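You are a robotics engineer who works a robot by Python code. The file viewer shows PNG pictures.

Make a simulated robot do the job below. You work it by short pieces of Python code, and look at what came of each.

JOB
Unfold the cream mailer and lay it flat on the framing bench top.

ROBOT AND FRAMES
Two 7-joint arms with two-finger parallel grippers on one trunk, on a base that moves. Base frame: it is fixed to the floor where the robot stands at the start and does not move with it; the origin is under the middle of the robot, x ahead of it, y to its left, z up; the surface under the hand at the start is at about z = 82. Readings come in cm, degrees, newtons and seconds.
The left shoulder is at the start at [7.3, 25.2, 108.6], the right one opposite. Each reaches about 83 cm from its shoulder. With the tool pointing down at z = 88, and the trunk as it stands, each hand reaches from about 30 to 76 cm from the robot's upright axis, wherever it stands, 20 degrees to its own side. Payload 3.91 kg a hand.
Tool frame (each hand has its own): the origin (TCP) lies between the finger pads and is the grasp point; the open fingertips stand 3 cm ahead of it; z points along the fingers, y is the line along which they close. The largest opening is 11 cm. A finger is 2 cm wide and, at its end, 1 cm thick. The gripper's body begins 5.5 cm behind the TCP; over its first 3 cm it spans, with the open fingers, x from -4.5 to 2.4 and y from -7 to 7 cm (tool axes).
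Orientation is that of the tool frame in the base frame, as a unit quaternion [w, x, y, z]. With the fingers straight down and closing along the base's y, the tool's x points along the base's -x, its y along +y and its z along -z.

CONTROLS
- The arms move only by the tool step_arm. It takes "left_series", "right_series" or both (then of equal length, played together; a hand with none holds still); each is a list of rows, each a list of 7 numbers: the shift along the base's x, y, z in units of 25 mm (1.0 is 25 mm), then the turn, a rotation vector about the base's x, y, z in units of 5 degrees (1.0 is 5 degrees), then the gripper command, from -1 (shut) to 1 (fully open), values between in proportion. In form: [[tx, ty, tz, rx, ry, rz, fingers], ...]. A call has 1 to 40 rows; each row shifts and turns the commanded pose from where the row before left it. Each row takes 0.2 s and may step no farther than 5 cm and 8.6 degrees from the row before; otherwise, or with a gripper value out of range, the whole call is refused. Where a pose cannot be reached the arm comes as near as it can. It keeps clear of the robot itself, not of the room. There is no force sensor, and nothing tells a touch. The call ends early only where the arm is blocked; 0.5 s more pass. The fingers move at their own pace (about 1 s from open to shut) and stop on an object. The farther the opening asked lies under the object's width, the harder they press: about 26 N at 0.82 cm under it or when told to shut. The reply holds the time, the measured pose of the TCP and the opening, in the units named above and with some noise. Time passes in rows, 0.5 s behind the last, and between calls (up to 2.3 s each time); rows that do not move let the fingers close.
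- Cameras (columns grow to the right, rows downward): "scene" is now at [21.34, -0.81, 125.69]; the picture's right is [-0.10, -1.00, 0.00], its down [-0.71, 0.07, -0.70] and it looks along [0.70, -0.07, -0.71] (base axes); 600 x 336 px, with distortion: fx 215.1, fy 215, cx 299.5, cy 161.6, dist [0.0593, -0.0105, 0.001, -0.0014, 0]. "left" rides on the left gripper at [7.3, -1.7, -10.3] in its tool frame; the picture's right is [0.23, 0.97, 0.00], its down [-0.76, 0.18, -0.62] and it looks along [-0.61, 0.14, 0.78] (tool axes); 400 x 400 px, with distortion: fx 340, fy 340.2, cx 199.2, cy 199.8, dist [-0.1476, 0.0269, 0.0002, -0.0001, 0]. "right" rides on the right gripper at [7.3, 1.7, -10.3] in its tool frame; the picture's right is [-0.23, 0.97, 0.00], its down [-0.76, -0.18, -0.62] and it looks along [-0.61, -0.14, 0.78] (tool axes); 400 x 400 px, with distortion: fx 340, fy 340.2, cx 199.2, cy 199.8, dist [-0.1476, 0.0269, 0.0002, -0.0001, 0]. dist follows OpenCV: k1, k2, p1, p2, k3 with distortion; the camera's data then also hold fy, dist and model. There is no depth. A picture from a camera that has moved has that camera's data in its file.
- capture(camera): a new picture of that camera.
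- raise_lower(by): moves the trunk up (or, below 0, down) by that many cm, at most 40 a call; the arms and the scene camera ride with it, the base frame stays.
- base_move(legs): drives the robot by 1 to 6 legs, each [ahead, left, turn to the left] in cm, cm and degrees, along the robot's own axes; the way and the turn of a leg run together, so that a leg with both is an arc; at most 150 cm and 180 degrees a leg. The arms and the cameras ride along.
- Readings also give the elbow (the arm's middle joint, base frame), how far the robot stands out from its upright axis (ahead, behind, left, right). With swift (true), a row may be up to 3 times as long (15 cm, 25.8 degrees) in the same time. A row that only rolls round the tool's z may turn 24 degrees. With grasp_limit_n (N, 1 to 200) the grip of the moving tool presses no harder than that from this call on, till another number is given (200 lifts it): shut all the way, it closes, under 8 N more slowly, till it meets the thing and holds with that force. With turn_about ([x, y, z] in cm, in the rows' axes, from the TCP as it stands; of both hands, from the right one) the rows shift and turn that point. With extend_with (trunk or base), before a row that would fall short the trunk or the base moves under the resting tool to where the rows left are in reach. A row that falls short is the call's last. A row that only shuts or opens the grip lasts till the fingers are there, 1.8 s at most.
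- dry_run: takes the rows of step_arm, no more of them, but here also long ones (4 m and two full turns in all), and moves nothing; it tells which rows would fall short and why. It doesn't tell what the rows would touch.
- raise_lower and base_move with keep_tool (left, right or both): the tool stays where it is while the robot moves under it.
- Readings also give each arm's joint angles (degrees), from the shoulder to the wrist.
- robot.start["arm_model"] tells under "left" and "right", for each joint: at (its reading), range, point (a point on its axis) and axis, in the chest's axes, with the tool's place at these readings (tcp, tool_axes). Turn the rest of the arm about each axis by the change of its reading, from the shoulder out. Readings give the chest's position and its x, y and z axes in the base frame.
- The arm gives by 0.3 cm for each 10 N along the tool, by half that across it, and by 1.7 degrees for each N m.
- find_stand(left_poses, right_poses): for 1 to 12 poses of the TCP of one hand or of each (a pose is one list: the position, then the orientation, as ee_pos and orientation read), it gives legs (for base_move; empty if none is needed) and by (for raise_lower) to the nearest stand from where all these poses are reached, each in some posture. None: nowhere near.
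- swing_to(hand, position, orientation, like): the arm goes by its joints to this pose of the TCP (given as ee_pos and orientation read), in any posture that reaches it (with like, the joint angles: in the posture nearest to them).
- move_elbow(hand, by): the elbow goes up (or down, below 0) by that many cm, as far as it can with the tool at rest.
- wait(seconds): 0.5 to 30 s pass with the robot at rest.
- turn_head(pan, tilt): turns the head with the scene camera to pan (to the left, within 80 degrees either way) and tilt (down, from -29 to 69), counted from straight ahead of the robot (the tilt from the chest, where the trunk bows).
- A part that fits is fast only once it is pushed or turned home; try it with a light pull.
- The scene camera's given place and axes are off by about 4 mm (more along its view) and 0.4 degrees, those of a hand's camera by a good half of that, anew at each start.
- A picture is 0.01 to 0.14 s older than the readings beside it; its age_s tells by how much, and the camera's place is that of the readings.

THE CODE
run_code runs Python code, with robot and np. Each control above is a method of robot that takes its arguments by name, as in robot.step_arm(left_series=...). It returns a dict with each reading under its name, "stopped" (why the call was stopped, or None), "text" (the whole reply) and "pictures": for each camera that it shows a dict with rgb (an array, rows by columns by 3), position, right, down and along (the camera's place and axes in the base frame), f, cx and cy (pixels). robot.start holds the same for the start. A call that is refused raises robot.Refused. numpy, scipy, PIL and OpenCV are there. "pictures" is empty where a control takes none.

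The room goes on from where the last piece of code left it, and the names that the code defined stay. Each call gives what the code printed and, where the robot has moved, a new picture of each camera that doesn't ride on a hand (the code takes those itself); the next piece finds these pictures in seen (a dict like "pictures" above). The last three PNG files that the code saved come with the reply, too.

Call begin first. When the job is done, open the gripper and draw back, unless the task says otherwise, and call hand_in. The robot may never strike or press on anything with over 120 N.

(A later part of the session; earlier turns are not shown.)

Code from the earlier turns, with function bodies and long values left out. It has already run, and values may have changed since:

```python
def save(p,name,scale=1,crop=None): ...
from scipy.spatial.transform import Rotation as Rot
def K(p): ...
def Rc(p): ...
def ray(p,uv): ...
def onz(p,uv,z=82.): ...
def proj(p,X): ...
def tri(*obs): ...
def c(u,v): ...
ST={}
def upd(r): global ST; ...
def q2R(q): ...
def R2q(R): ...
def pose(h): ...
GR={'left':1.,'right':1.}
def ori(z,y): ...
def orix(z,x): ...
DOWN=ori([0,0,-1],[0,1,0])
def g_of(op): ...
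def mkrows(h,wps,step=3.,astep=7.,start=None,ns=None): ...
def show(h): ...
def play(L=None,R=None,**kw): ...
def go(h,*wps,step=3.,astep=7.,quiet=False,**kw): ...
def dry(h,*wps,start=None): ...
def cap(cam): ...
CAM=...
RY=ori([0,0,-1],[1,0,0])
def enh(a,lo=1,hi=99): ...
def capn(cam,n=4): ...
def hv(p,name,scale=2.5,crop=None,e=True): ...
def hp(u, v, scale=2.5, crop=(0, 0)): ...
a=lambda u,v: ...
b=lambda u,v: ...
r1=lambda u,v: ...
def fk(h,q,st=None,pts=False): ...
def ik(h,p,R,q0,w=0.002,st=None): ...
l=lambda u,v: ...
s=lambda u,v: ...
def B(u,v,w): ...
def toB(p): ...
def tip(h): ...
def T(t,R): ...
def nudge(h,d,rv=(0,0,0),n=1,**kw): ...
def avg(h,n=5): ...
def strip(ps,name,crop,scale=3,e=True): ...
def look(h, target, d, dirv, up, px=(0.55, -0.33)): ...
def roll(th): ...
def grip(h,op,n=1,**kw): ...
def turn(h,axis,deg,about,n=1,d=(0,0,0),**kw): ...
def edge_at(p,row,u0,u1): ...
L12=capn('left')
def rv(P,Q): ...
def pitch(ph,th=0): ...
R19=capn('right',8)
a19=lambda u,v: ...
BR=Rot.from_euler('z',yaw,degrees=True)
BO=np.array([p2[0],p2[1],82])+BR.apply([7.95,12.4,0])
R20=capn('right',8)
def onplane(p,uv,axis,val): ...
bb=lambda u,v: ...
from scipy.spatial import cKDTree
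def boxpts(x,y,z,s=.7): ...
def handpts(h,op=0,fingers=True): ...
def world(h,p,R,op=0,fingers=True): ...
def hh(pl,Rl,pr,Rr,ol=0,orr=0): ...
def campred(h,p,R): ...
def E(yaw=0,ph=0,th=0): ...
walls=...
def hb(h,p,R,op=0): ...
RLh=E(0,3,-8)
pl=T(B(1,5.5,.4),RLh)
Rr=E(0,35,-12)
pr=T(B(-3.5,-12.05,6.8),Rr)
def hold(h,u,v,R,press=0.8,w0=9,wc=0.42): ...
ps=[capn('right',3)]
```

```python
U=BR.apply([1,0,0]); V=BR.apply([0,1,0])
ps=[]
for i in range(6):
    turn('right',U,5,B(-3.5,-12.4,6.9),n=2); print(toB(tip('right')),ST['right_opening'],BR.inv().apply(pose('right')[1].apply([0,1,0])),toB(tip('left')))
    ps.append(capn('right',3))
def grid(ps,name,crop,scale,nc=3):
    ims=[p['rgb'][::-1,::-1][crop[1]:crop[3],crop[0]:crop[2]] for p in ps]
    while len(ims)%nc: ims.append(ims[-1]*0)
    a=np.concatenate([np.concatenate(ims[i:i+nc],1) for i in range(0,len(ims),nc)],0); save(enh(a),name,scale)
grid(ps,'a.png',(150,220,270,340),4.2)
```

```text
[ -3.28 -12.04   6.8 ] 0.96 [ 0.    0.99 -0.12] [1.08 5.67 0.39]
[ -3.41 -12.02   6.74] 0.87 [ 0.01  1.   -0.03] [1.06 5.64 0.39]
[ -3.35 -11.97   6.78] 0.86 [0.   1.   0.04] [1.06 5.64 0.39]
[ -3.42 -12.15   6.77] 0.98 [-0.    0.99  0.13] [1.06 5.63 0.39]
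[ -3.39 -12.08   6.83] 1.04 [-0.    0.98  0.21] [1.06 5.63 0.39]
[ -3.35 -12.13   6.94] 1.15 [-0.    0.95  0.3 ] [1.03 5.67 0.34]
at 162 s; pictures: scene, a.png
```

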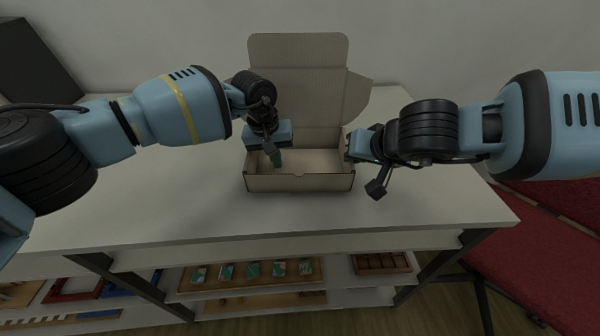

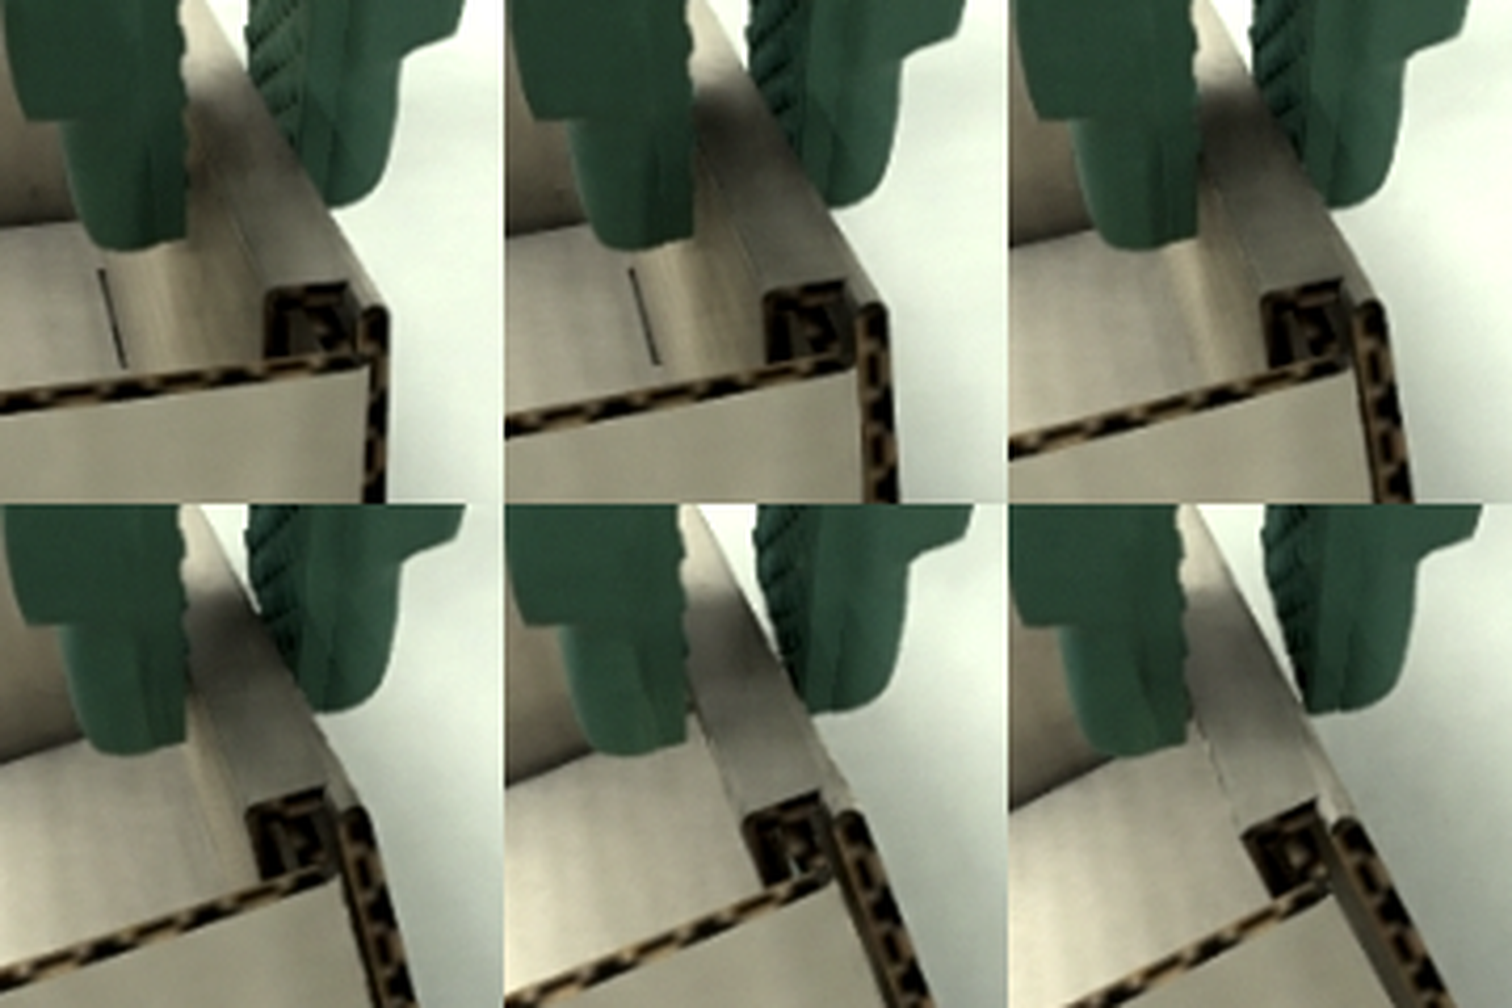

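```python
grip('right',3); nudge('right',[0,0,4],n=2)
nudge('left',[0,0,10],n=4)
Rl=E(0,0,-5); Rr=E(0,0,5)
go('right',(T(B(0,-13,10),Rr),Rr,4))
go('left',(T(B(0,13,10),Rl),Rl,4))
Ra=capn('right',2); La=capn('left',2)
for P in (Ra,La):
    pass
grid([La,Ra],'a.png',(60,130,340,400),2.7,2)
def both(wl,wr,step=3.,astep=7.,**kw):
    _,nl=mkrows('left',wl,step,astep); _,nr=mkrows('right',wr,step,astep); ns=[max(a,b) for a,b in zip(nl,nr)]
    L,_=mkrows('left',wl,step,astep,ns=ns); R,_=mkrows('right',wr,step,astep,ns=ns)
    return play(L,R,**kw)
def nudge2(dl,dr,n=1):
    f=lambda d,h:[[*(np.array(d,float)/n/2.5).tolist(),0,0,0,GR[h]]]*n
    return play(f(dl,'left'),f(dr,'right'))
print((399-proj(La,[B(-3,12.4,7.42),B(-3,11.55,7.42)]))*2.7-np.array([60,130])*2.7,(399-proj(Ra,[B(-3,-12.4,7.42),B(-3,-11.55,7.42)]))*2.7-np.array([60-280,130])*2.7)
```

```text
right p [ 62.41 -12.94  94.99] z [ 0.    0.08 -1.  ] y [-0.01  1.    0.08] open 4.03 j [133.6, 20.6, -104.2, 68.1, -71.8, 82.5, -135.5] elb [38.94, -34.16, 115.42]
left p [62.19 13.63 94.8 ] z [-0.   -0.09 -1.  ] y [-0.01  1.   -0.09] open 4.02 j [126.2, 23.1, -90.9, 69.4, -82.1, 89.4, -132.8] elb [38.91, 35.33, 111.99]
[[359.   553.28]
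 [407.8  566.03]] [[1149.15  561.19]
 [1100.73  573.44]]
at 168 s; pictures: scene, a.png
```

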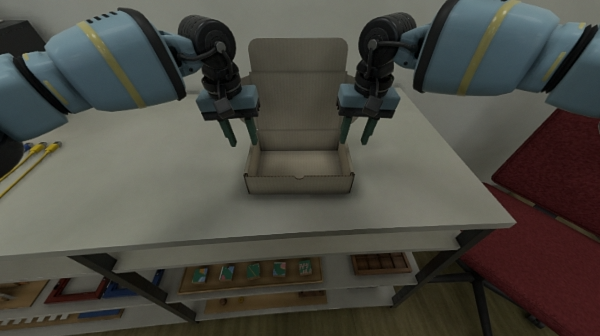

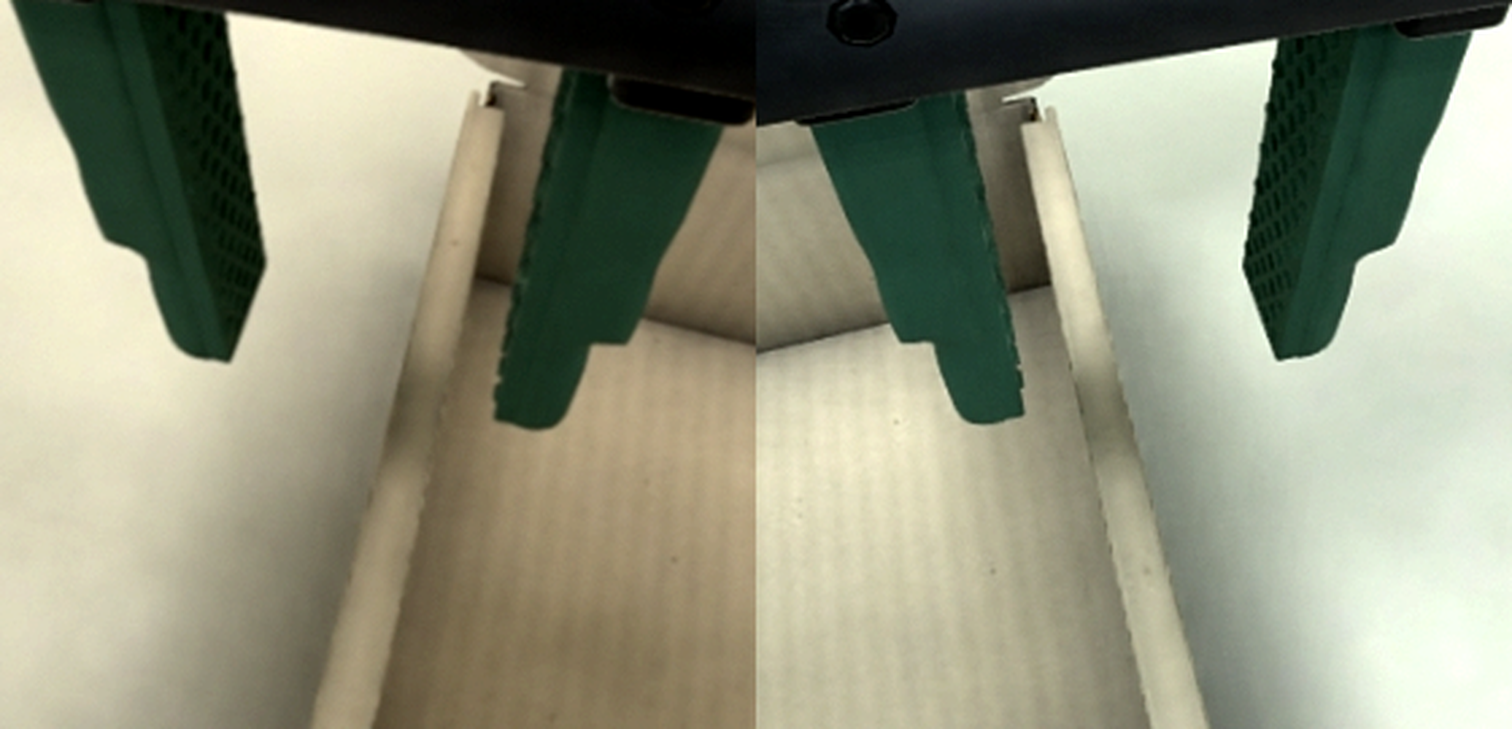

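```python
both([(T(B(0,12.8,6.0),Rl),Rl,4)],[(T(B(0,-12.8,6.0),Rr),Rr,4)],step=1.5)
ol,orr=ST['left_opening'],ST['right_opening']; cl,cr=toB(tip('left')),toB(tip('right')); print(cl,cr)
s_=0
def rep():
    tl,tr=toB(tip('left')),toB(tip('right'))
    print('spread',round(s_,2),'lagL',tl-cl-[0,s_,0],'lagR',tr-cr+[0,s_,0],'dop',round(ST['left_opening']-ol,2),round(ST['right_opening']-orr,2),'rot',BR.inv().apply((pose('left')[1]*Rl.inv()).as_rotvec(degrees=True))[0].round(2),BR.inv().apply((pose('right')[1]*Rr.inv()).as_rotvec(degrees=True))[0].round(2))
for i in range(8):
    d=.6 if i==0 else .25; s_+=d; nudge2(V*d,-V*d); rep()
    if max(ST['left_opening']-ol,ST['right_opening']-orr)>0.5: break
grid([capn('left',2),capn('right',2)],'a.png',(60,130,340,400),2.7,2)
```

```text
[ 0.09 12.85  6.12] [ -0.01 -12.53   6.12]
spread 0.6 lagL [ 0.09 -0.   -0.04] lagR [-0.02 -0.1   0.1 ] dop 0.0 0.0 rot -0.05 -0.18
spread 0.85 lagL [ 0.03 -0.12  0.01] lagR [-0.23 -0.16  0.1 ] dop 0.02 0.06 rot -0.05 -0.18
spread 1.1 lagL [ 0.01 -0.39  0.03] lagR [-0.23  0.19  0.07] dop 0.09 0.12 rot -0.27 0.05
spread 1.35 lagL [-0.07 -0.67 -0.01] lagR [-0.31  0.33  0.11] dop 0.15 0.22 rot -0.5 0.16
spread 1.6 lagL [-0.15 -0.8   0.1 ] lagR [-0.29  0.55  0.11] dop 0.23 0.26 rot -0.73 0.62
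spread 1.85 lagL [ 0.01 -0.91  0.12] lagR [-0.25  0.8   0.08] dop 0.35 0.34 rot -0.96 1.07
spread 2.1 lagL [-0.04 -1.15  0.09] lagR [-0.24  1.02  0.12] dop 0.41 0.44 rot -1.42 1.31
spread 2.35 lagL [-0.05 -1.24  0.1 ] lagR [-0.23  1.27  0.16] dop 0.48 0.52 rot -1.42 1.42
at 174 s; pictures: scene, a.png
```

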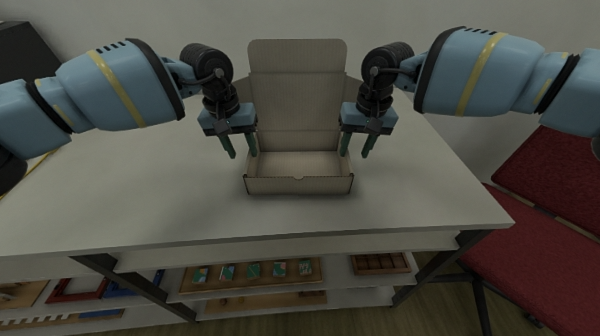

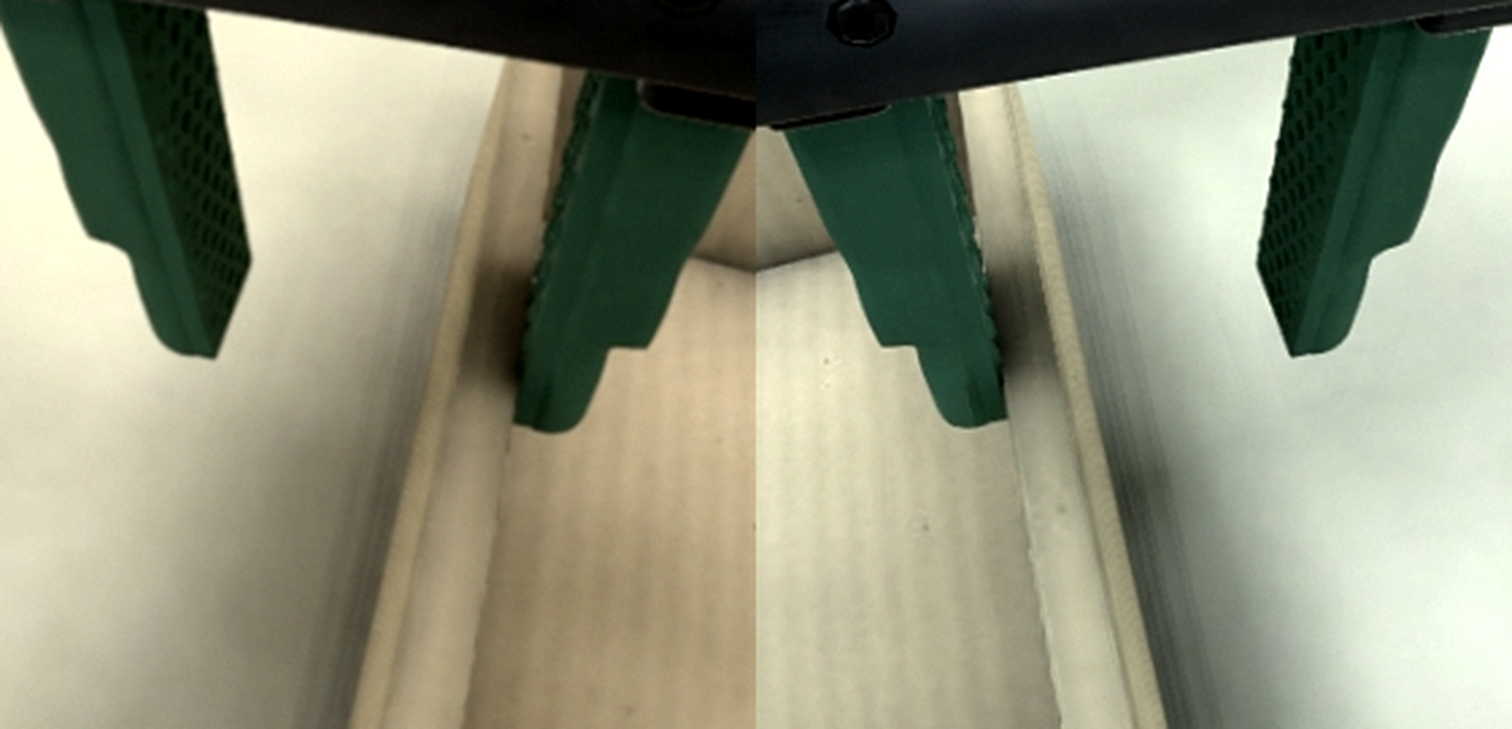

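```python
nudge2(-V*2.35,V*2.35,n=4); s_=0; rep()
nudge2([0,0,5],[0,0,5],n=3)
grid([capn('left',2),capn('right',2)],'a.png',(60,130,340,400),2.7,2)
```

```text
spread 0 lagL [-0.02 -0.04 -0.02] lagR [-0.09 -0.13  0.  ] dop -0.02 -0.01 rot -0.05 -0.07
at 176 s; pictures: scene, a.png
```

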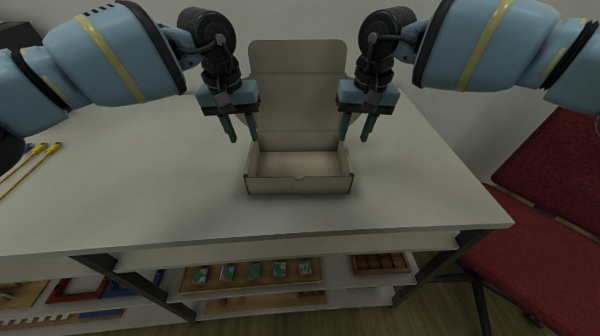

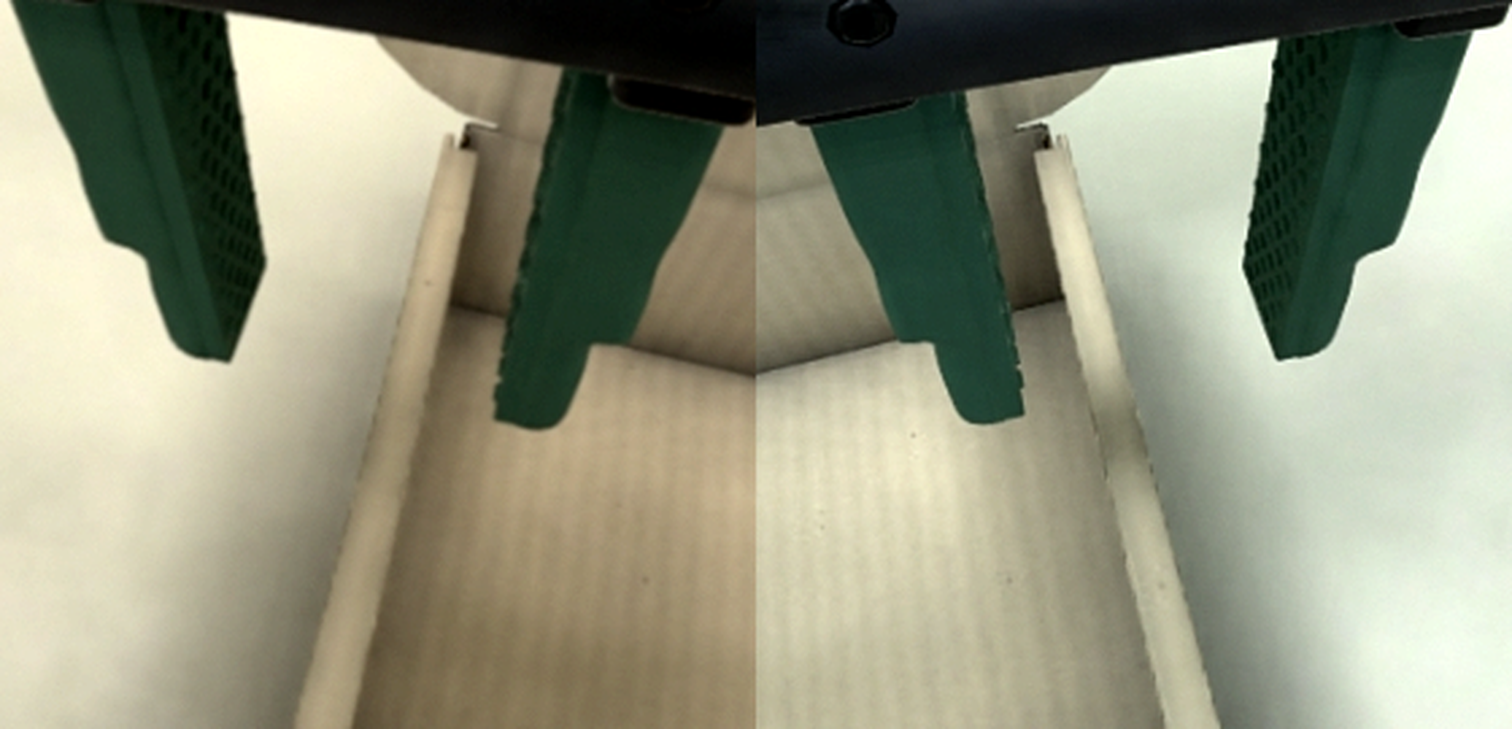

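```python
RP=BR*ori([0,np.sin(np.radians(40)),-np.cos(np.radians(40))],[1,0,0])
Rl=E(0,30,-25)
pl=T(B(6.4,1.0,6.0),Rl); pr=T(B(-8.6,-2.8,6.6),RP)
print(hh(pl,Rl,pr,RP,0,3),hb('left',T(B(7.6,1.0,6.0),Rl),Rl),hb('right',pr,RP,3))
go('right',([54,-16,102],None,3),([53,-14,100],RP,3),(T(B(-8.6,-5.5,9.8),RP),RP,3),quiet=True)
go('left',(T(B(1,6,12),Rl),Rl,0),(T(B(4,2.5,9),Rl),Rl,0),(pl,Rl,0),step=2)
go('right',(pr,RP,3),step=1.5)
grid([capn('left',2),capn('right',2)],'a.png',(0,130,400,400),1.9,2)
```

```text
3.7 1.2 2.8
left p [67.26  2.46 90.23] z [ 0.5  -0.36 -0.79] y [-0.01  0.91 -0.42] open 0.03 j [116.6, 20.5, -90.4, 79.6, -110.9, 53.3, -107.6] elb [39.43, 34.01, 106.82]
right p [53.98 -4.23 90.79] z [-0.01  0.65 -0.76] y [ 1.    0.01 -0.01] open 3.04 j [129.0, 32.7, -109.6, 94.6, -54.2, 42.6, -46.4] elb [36.2, -40.62, 112.93]
at 185 s; pictures: scene, a.png
```

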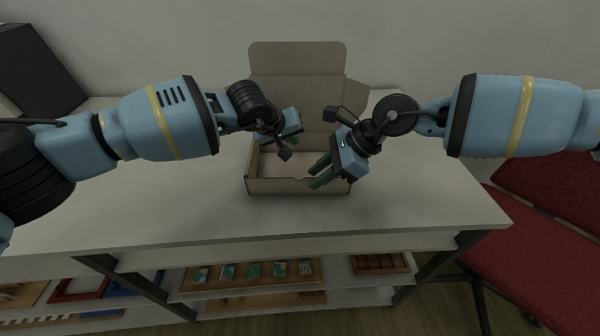

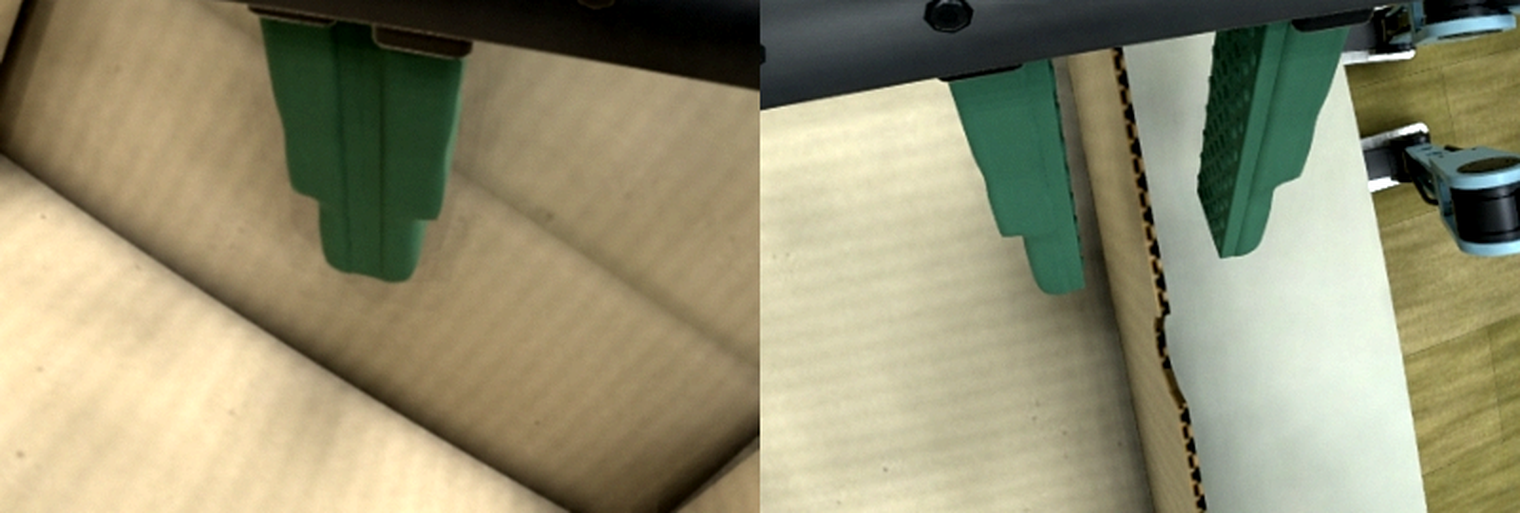

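```python
orr=ST['right_opening']; cl,cr=toB(tip('left')),toB(tip('right')); print(cl,cr); s_=0
ps=[capn('scene',3)]
def rep2():
    tl,tr=toB(tip('left')),toB(tip('right'))
    print('spread',round(s_,2),'lagL',tl-cl-[s_,0,0],'lagR',tr-cr+[s_,0,0],'dop',round(ST['right_opening']-orr,2))
    return -(tl-cl-[s_,0,0])[0],(tr-cr+[s_,0,0])[0]
for i in range(8):
    d=1.0 if i==0 else .25; s_+=d; nudge2(U*d,-U*d,n=2 if i==0 else 1); a_,b_=rep2()
    if ST['right_opening']-orr>0.45 or max(a_,b_)>1.2: break
ps.append(capn('scene',3))
save(enh(np.concatenate([p['rgb'][125:205,230:370] for p in ps],0)),'s.png',7)
grid([capn('left',2),capn('right',2)],'a.png',(0,130,400,400),1.9,2)
```

```text
[6.32 0.88 5.94] [-8.45 -2.63  6.5 ]
spread 1.0 lagL [ 0.06  0.   -0.04] lagR [-0.14  0.13  0.07] dop 0.0
spread 1.25 lagL [-0.12 -0.02  0.15] lagR [-0.09 -0.09  0.2 ] dop 0.04
spread 1.5 lagL [-0.02  0.07  0.02] lagR [-0.12  0.01  0.2 ] dop 0.04
spread 1.75 lagL [-0.   -0.06  0.05] lagR [-0.05 -0.02  0.13] dop 0.04
spread 2.0 lagL [-0.02  0.03  0.14] lagR [-0.06  0.02  0.08] dop 0.03
spread 2.25 lagL [ 0.08 -0.09  0.07] lagR [-0.02  0.05  0.25] dop 0.03
spread 2.5 lagL [ 0.01 -0.16  0.09] lagR [-0.02  0.03  0.21] dop -0.01
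spread 2.75 lagL [-0.03 -0.03  0.13] lagR [-0.02  0.02  0.06] dop 0.0
at 190 s; pictures: scene, s.png, a.png
```

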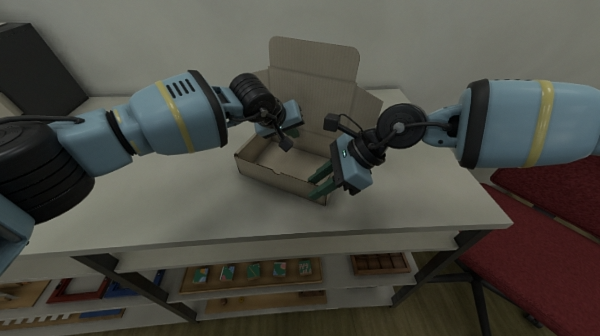

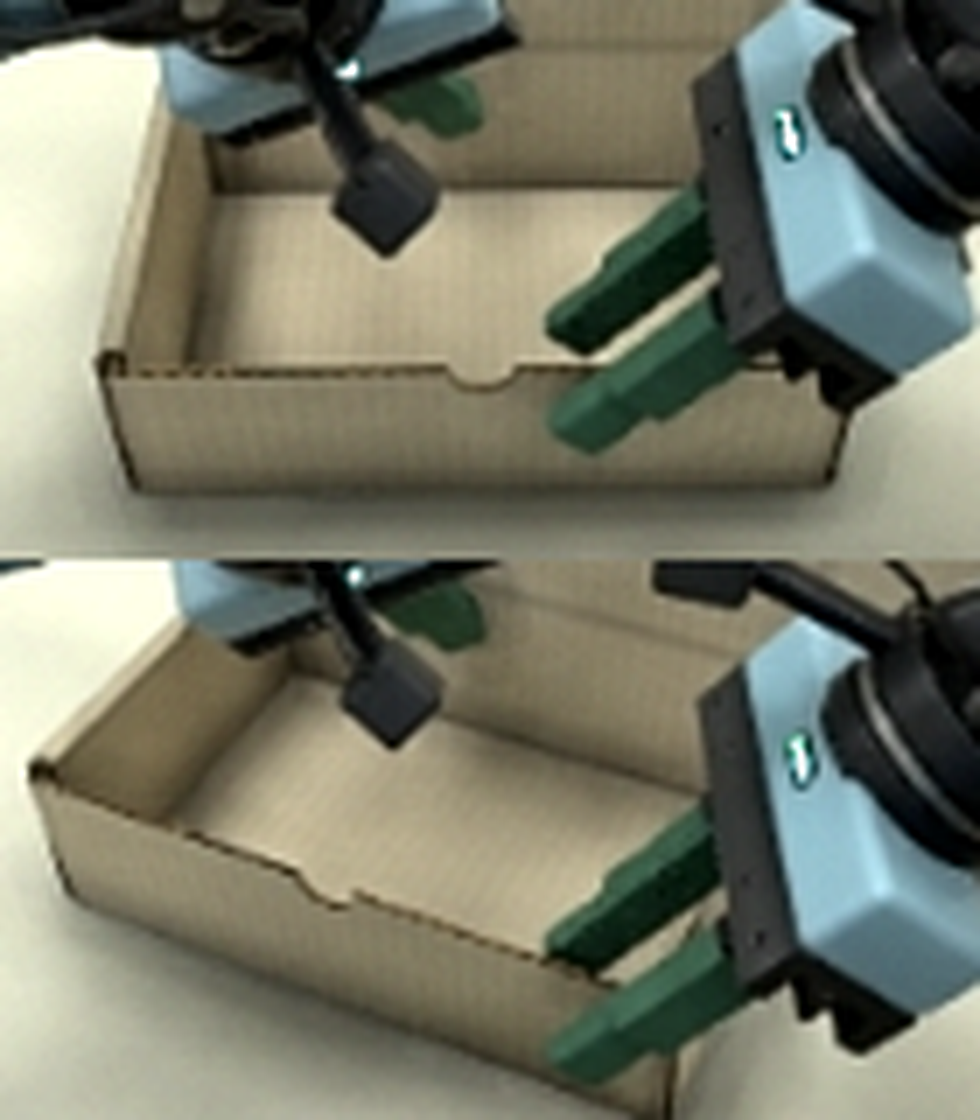

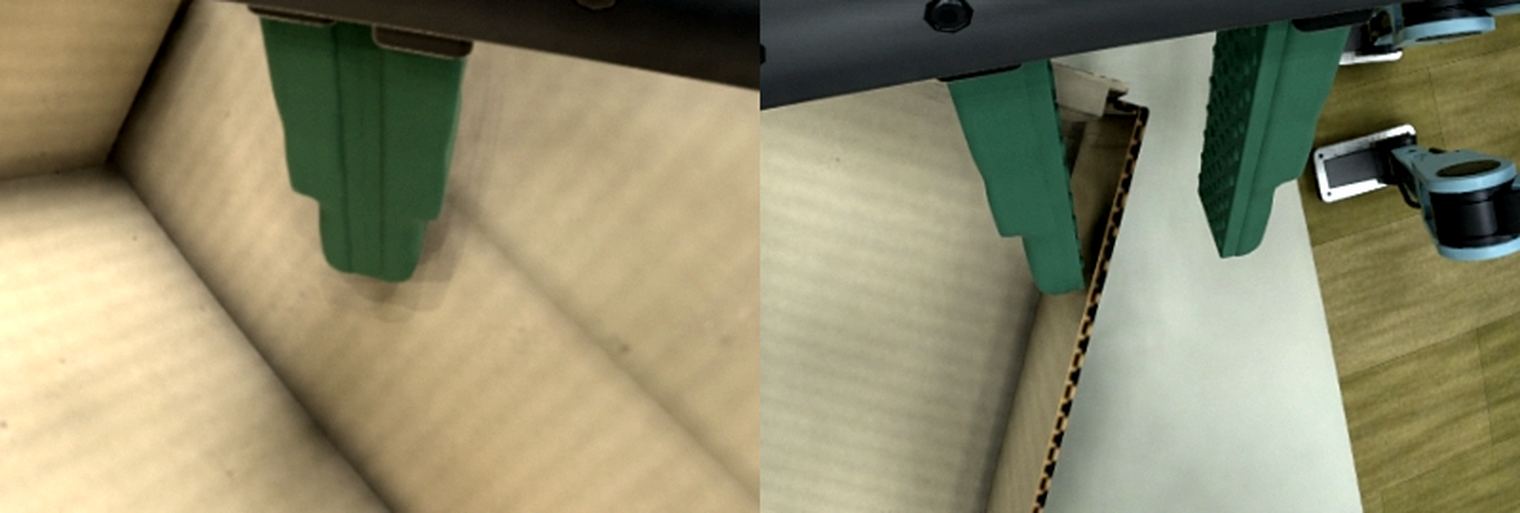

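```python
nudge('left',BR.apply([-3,0,1]),n=2); nudge('left',BR.apply([-5,3,8]),n=4); nudge('left',BR.apply([-5,12,5]),n=5)
for op in (2.4,1.8,1.2,0.7): grip('right',op,n=2)
grip('right',0,n=3); print(ST['right_opening'],toB(tip('right')))
S4=capn('scene',2); save(S4,'s.png',2)
Ra=capn('right',2); hv(Ra,'a.png',3,(0,120,400,400))
```

```text
0.31 [-11.24  -2.64   6.59]
at 198 s; pictures: scene, s.png, a.png
```

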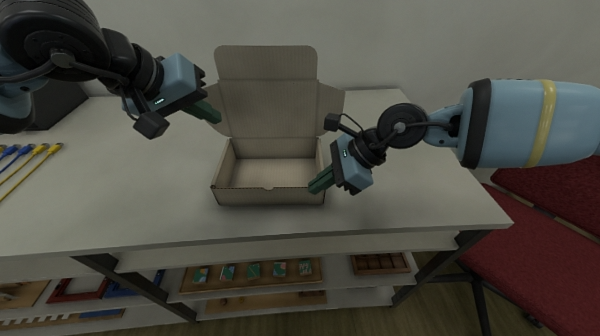

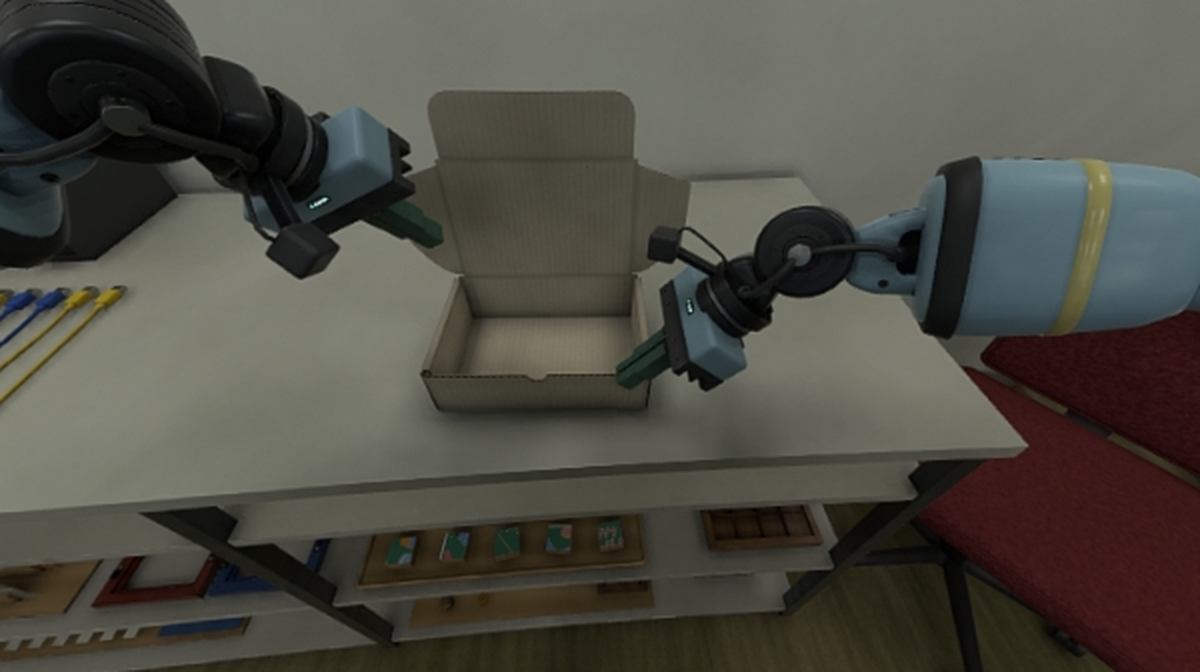

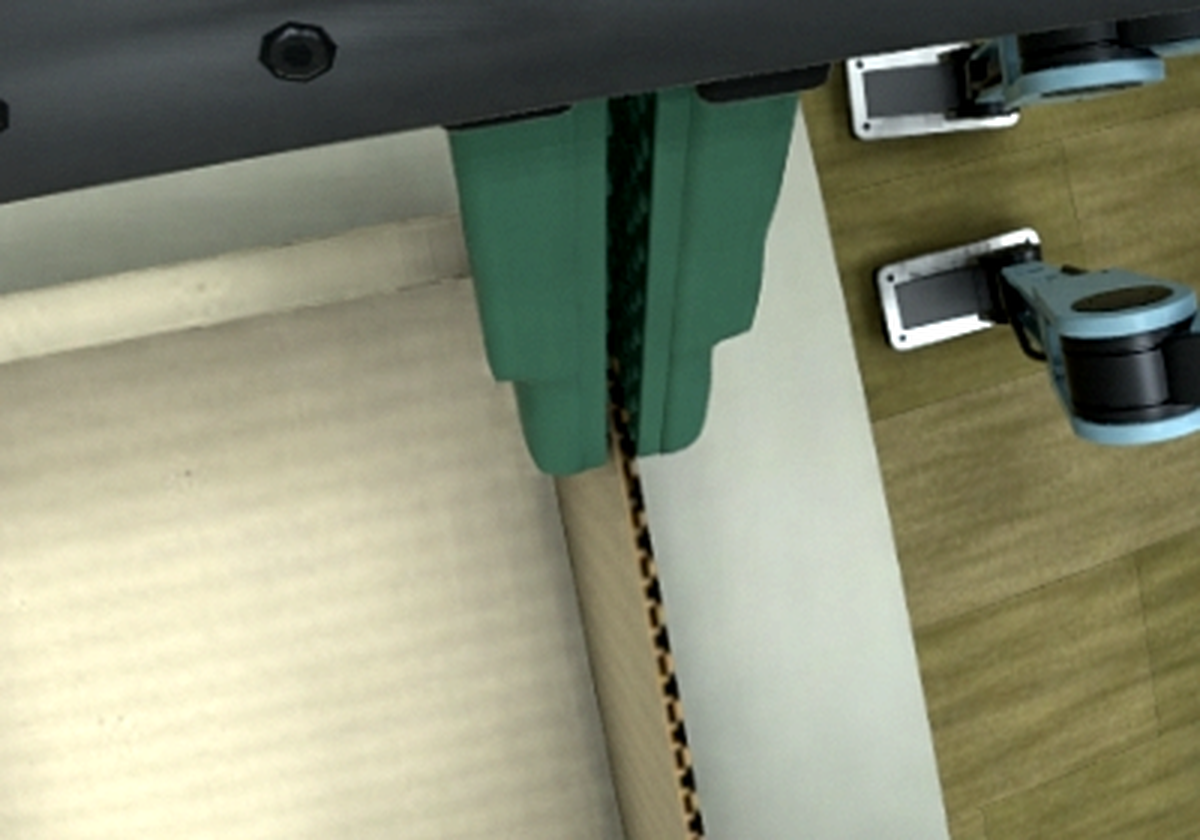

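```python
nudge('right',[1.5,-6.3,0],n=6)
grip('right',2.5)
Rb=capn('right',3); hv(Rb,'b.png',3,(0,120,400,400))
nudge('right',BR.apply([0,-2,5]),n=3)
go('right',([56,-10,100],RY,8),([57.5,-8.5,96],ori([0,-0.2,-1],[1,0,0]),11),quiet=True)
Ra=capn('right',4); hv(Ra,'a.png',3.5,(0,200,400,400))
```

```text
at 204 s; pictures: scene, b.png, a.png
```

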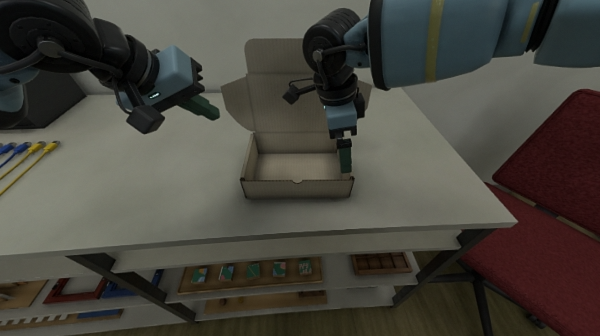

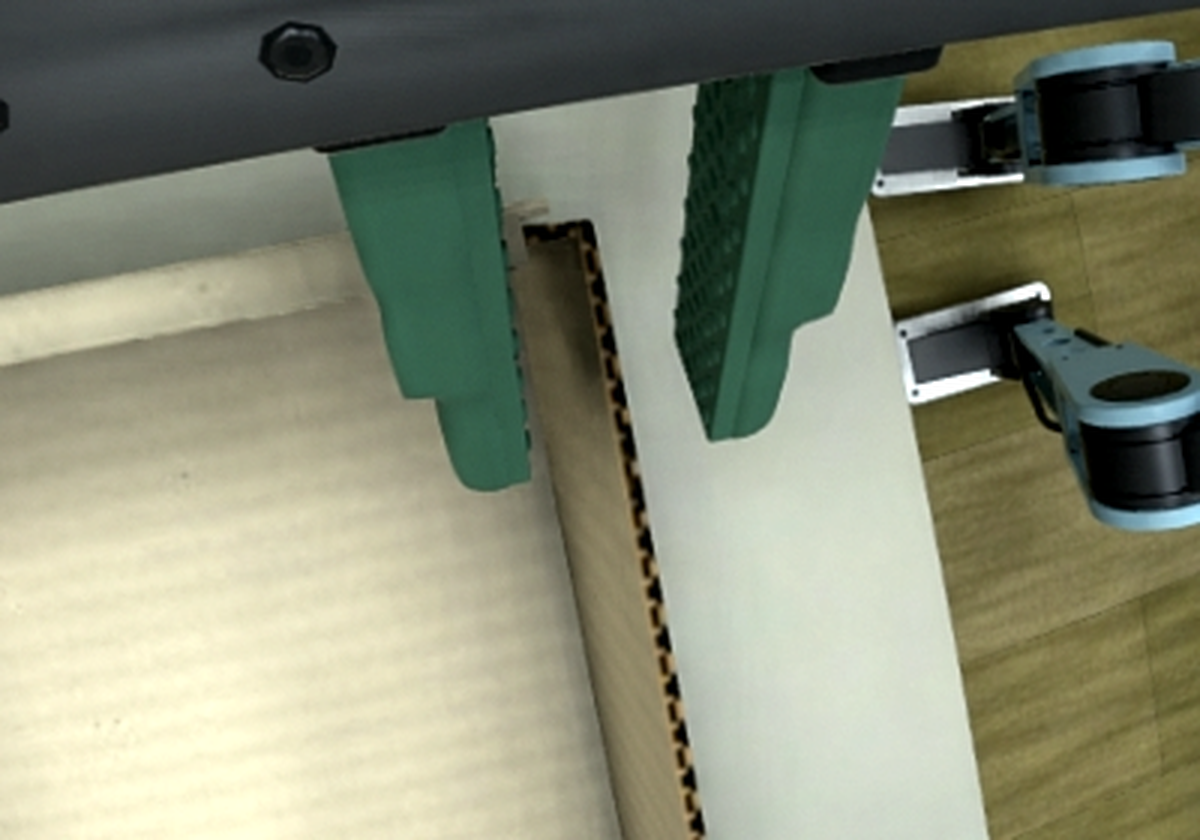

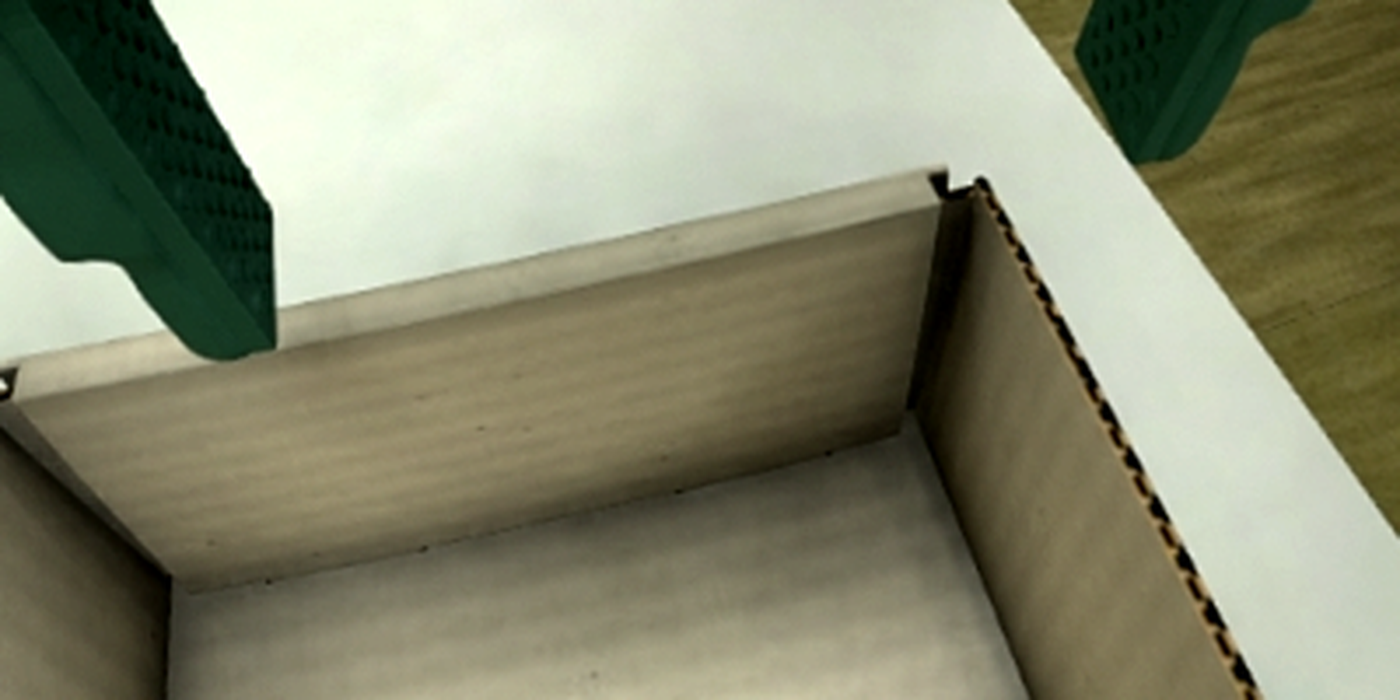

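```python
def setframe(p1,p2,side=-1):
    global BR,BO,U,V
    yaw=np.degrees(np.arctan2(p1[1]-p2[1],p1[0]-p2[0]))
    BR=Rot.from_euler('z',yaw,degrees=True); BO=np.array([p2[0],p2[1],82])+BR.apply([7.95,-side*12.4,0]); U=BR.apply([1,0,0]); V=BR.apply([0,1,0]); print('yaw',round(yaw,2),BO)
setframe(onz(Ra,a19(5,361),89.42),onz(Ra,a19(946,165),89.42))
def RPf(a): return BR*ori([0,np.sin(np.radians(a)),-np.cos(np.radians(a))],[1,0,0])
for a_,yw,ph,th in ((40,0,30,-25),(45,-20,30,-25),(45,-30,30,-25),(45,-30,35,-30),(45,-40,35,-30)):
    Rl=E(yw,ph,th); RP=RPf(a_)
    pl=T(B(7.6,-2.6,5.9),Rl); pr=T(B(-9.8,-1.5,6.4),RP)
    W=toB(Rl.apply(boxpts((-1,1),(-1,1),(2.9,3)))+pl); k=np.argmax(W[:,0]-0.08*W[:,2])
    print(a_,yw,ph,th,hh(pl,Rl,pr,RP,0,3),hb('left',pl,Rl),hb('right',pr,RP,3),'contact',W[k])
```

```text
yaw 0.55 [60.93  0.77 82.  ]
40 0 30 -25 0.9 1.2 2.6 contact [ 8.47 -1.48  5.93]
45 -20 30 -25 1.5 0.1 1.8 contact [ 8.71 -1.79  6.23]
45 -30 30 -25 1.6 0.2 1.8 contact [ 8.78 -1.98  6.36]
45 -30 35 -30 1.7 0.2 1.8 contact [ 8.72 -1.89  6.4 ]
45 -40 35 -30 1.8 0.2 1.8 contact [ 8.75 -2.09  6.54]
at 204 s; pictures: none, as the robot has not moved
```

```python
Rl=E(-5,32,-27); RP=RPf(45)
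pl=T(B(6.4,-2.3,5.9),Rl); pr=T(B(-8.6,-1.7,6.4),RP)
print(hh(pl,Rl,pr,RP,0,3),hb('left',T(B(7.6,-2.3,5.9),Rl),Rl),hb('right',pr,RP,3))
go('right',([54,-14,101],None,3),([52,-14,100],RP,3),(T(B(-8.6,-5.2,9.8),RP),RP,3),quiet=True)
go('left',(T(B(1,4,12),Rl),Rl,0),(T(B(4,-0.5,9),Rl),Rl,0),(pl,Rl,0),step=2)
go('right',(pr,RP,3),step=1.5)
orr=ST['right_opening']; cl,cr=toB(tip('left')),toB(tip('right')); print(cl,cr); s_=0
ps=[capn('scene',3)]
for i in range(4):
    d=1.0 if i==0 else .25; s_+=d; nudge2(U*d,-U*d,n=2 if i==0 else 1); a_,b_=rep2()
ps.append(capn('scene',3))
save(enh(np.concatenate([p['rgb'][125:205,230:370] for p in ps],0)),'s.png',7)
```

```text
0.9 1.0 1.8
left p [65.84 -0.32 89.96] z [ 0.53 -0.38 -0.76] y [ 0.06  0.91 -0.41] open 0.03 j [115.4, 18.9, -88.8, 83.0, -117.9, 53.9, -104.7] elb [39.66, 33.23, 105.48]
right p [52.45 -3.13 90.64] z [-0.01  0.71 -0.71] y [ 1.    0.01 -0.  ] open 3.04 j [126.3, 34.8, -106.4, 98.8, -56.0, 39.1, -45.2] elb [36.15, -41.86, 111.17]
[ 6.46 -2.25  5.68] [-8.52 -1.7   6.51]
spread 1.0 lagL [-0.13  0.05  0.01] lagR [-0.12  0.21 -0.06] dop 0.0
spread 1.25 lagL [-0.21 -0.01  0.17] lagR [ 0.11  0.17 -0.01] dop 0.09
spread 1.5 lagL [-0.34 -0.14  0.06] lagR [0.11 0.   0.16] dop 0.19
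spread 1.75 lagL [-0.49 -0.23  0.26] lagR [0.34 0.01 0.2 ] dop 0.24
at 214 s; pictures: scene, s.png
```

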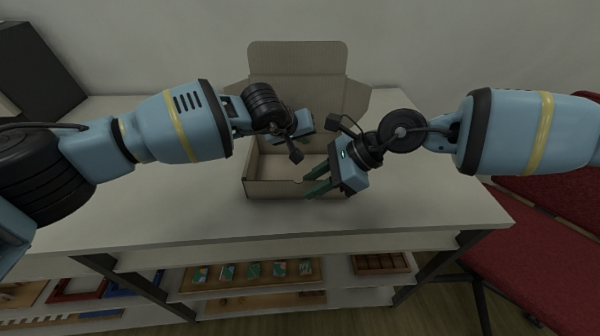

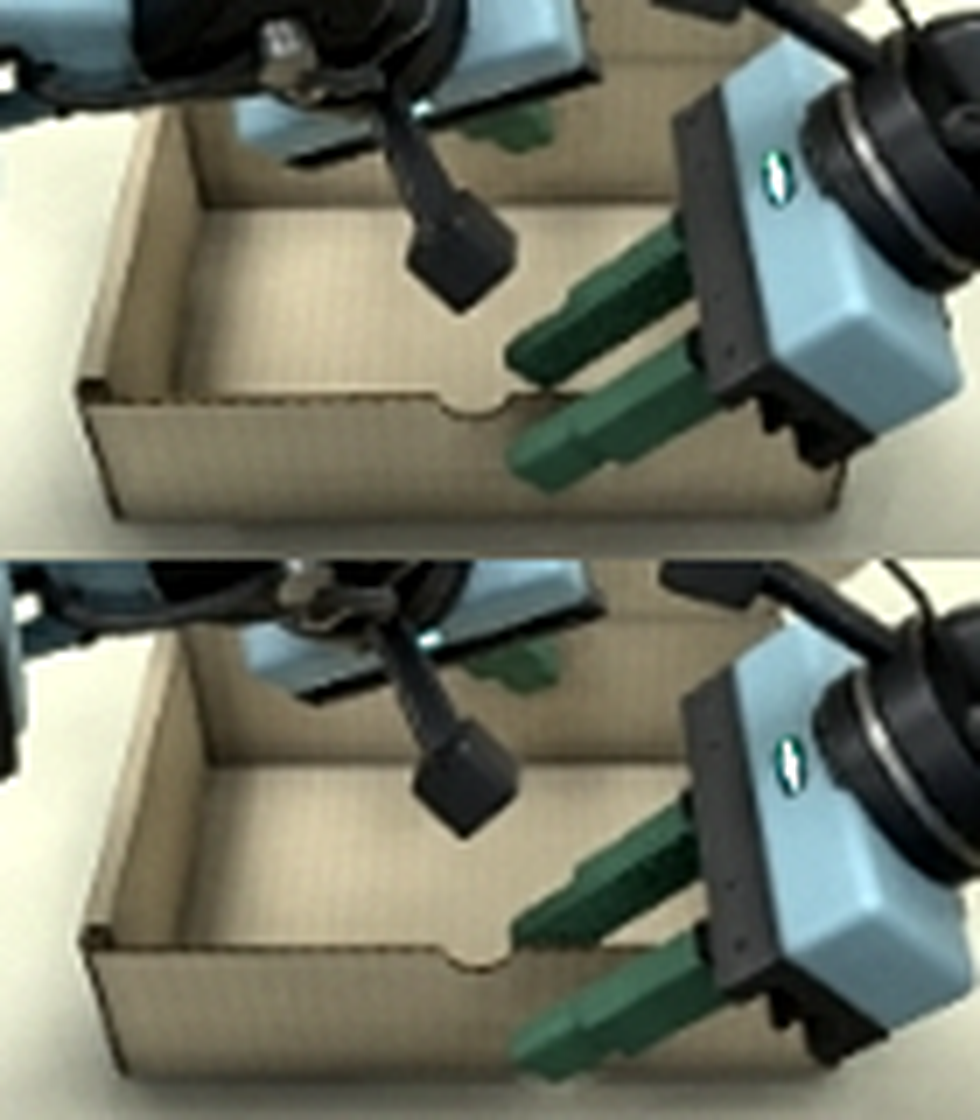

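```python
last=ST['right_opening']
for i in range(5):
    d=.2; s_+=d; nudge2(U*d,-U*d); a_,b_=rep2()
    if ST['right_opening']-orr>0.5 or max(a_,b_)>1.2 or ST['right_opening']<last-0.05: break
    last=ST['right_opening']
ps=[ps[0],capn('scene',3)]
save(enh(np.concatenate([p['rgb'][125:205,230:370] for p in ps],0)),'s.png',7)
grid([capn('left',2),capn('right',2)],'a.png',(0,130,400,400),1.9,2)
```

```text
spread 1.95 lagL [-0.7  -0.38  0.13] lagR [ 0.93 -0.1   0.18] dop 0.24
spread 2.15 lagL [-0.87 -0.41  0.12] lagR [ 0.94 -0.13  0.4 ] dop 0.35
spread 2.35 lagL [-0.99 -0.37  0.15] lagR [ 1.03 -0.17  0.25] dop 0.45
spread 2.55 lagL [-1.26 -0.56  0.21] lagR [ 1.23 -0.06  0.34] dop 0.51
at 216 s; pictures: scene, s.png, a.png
```

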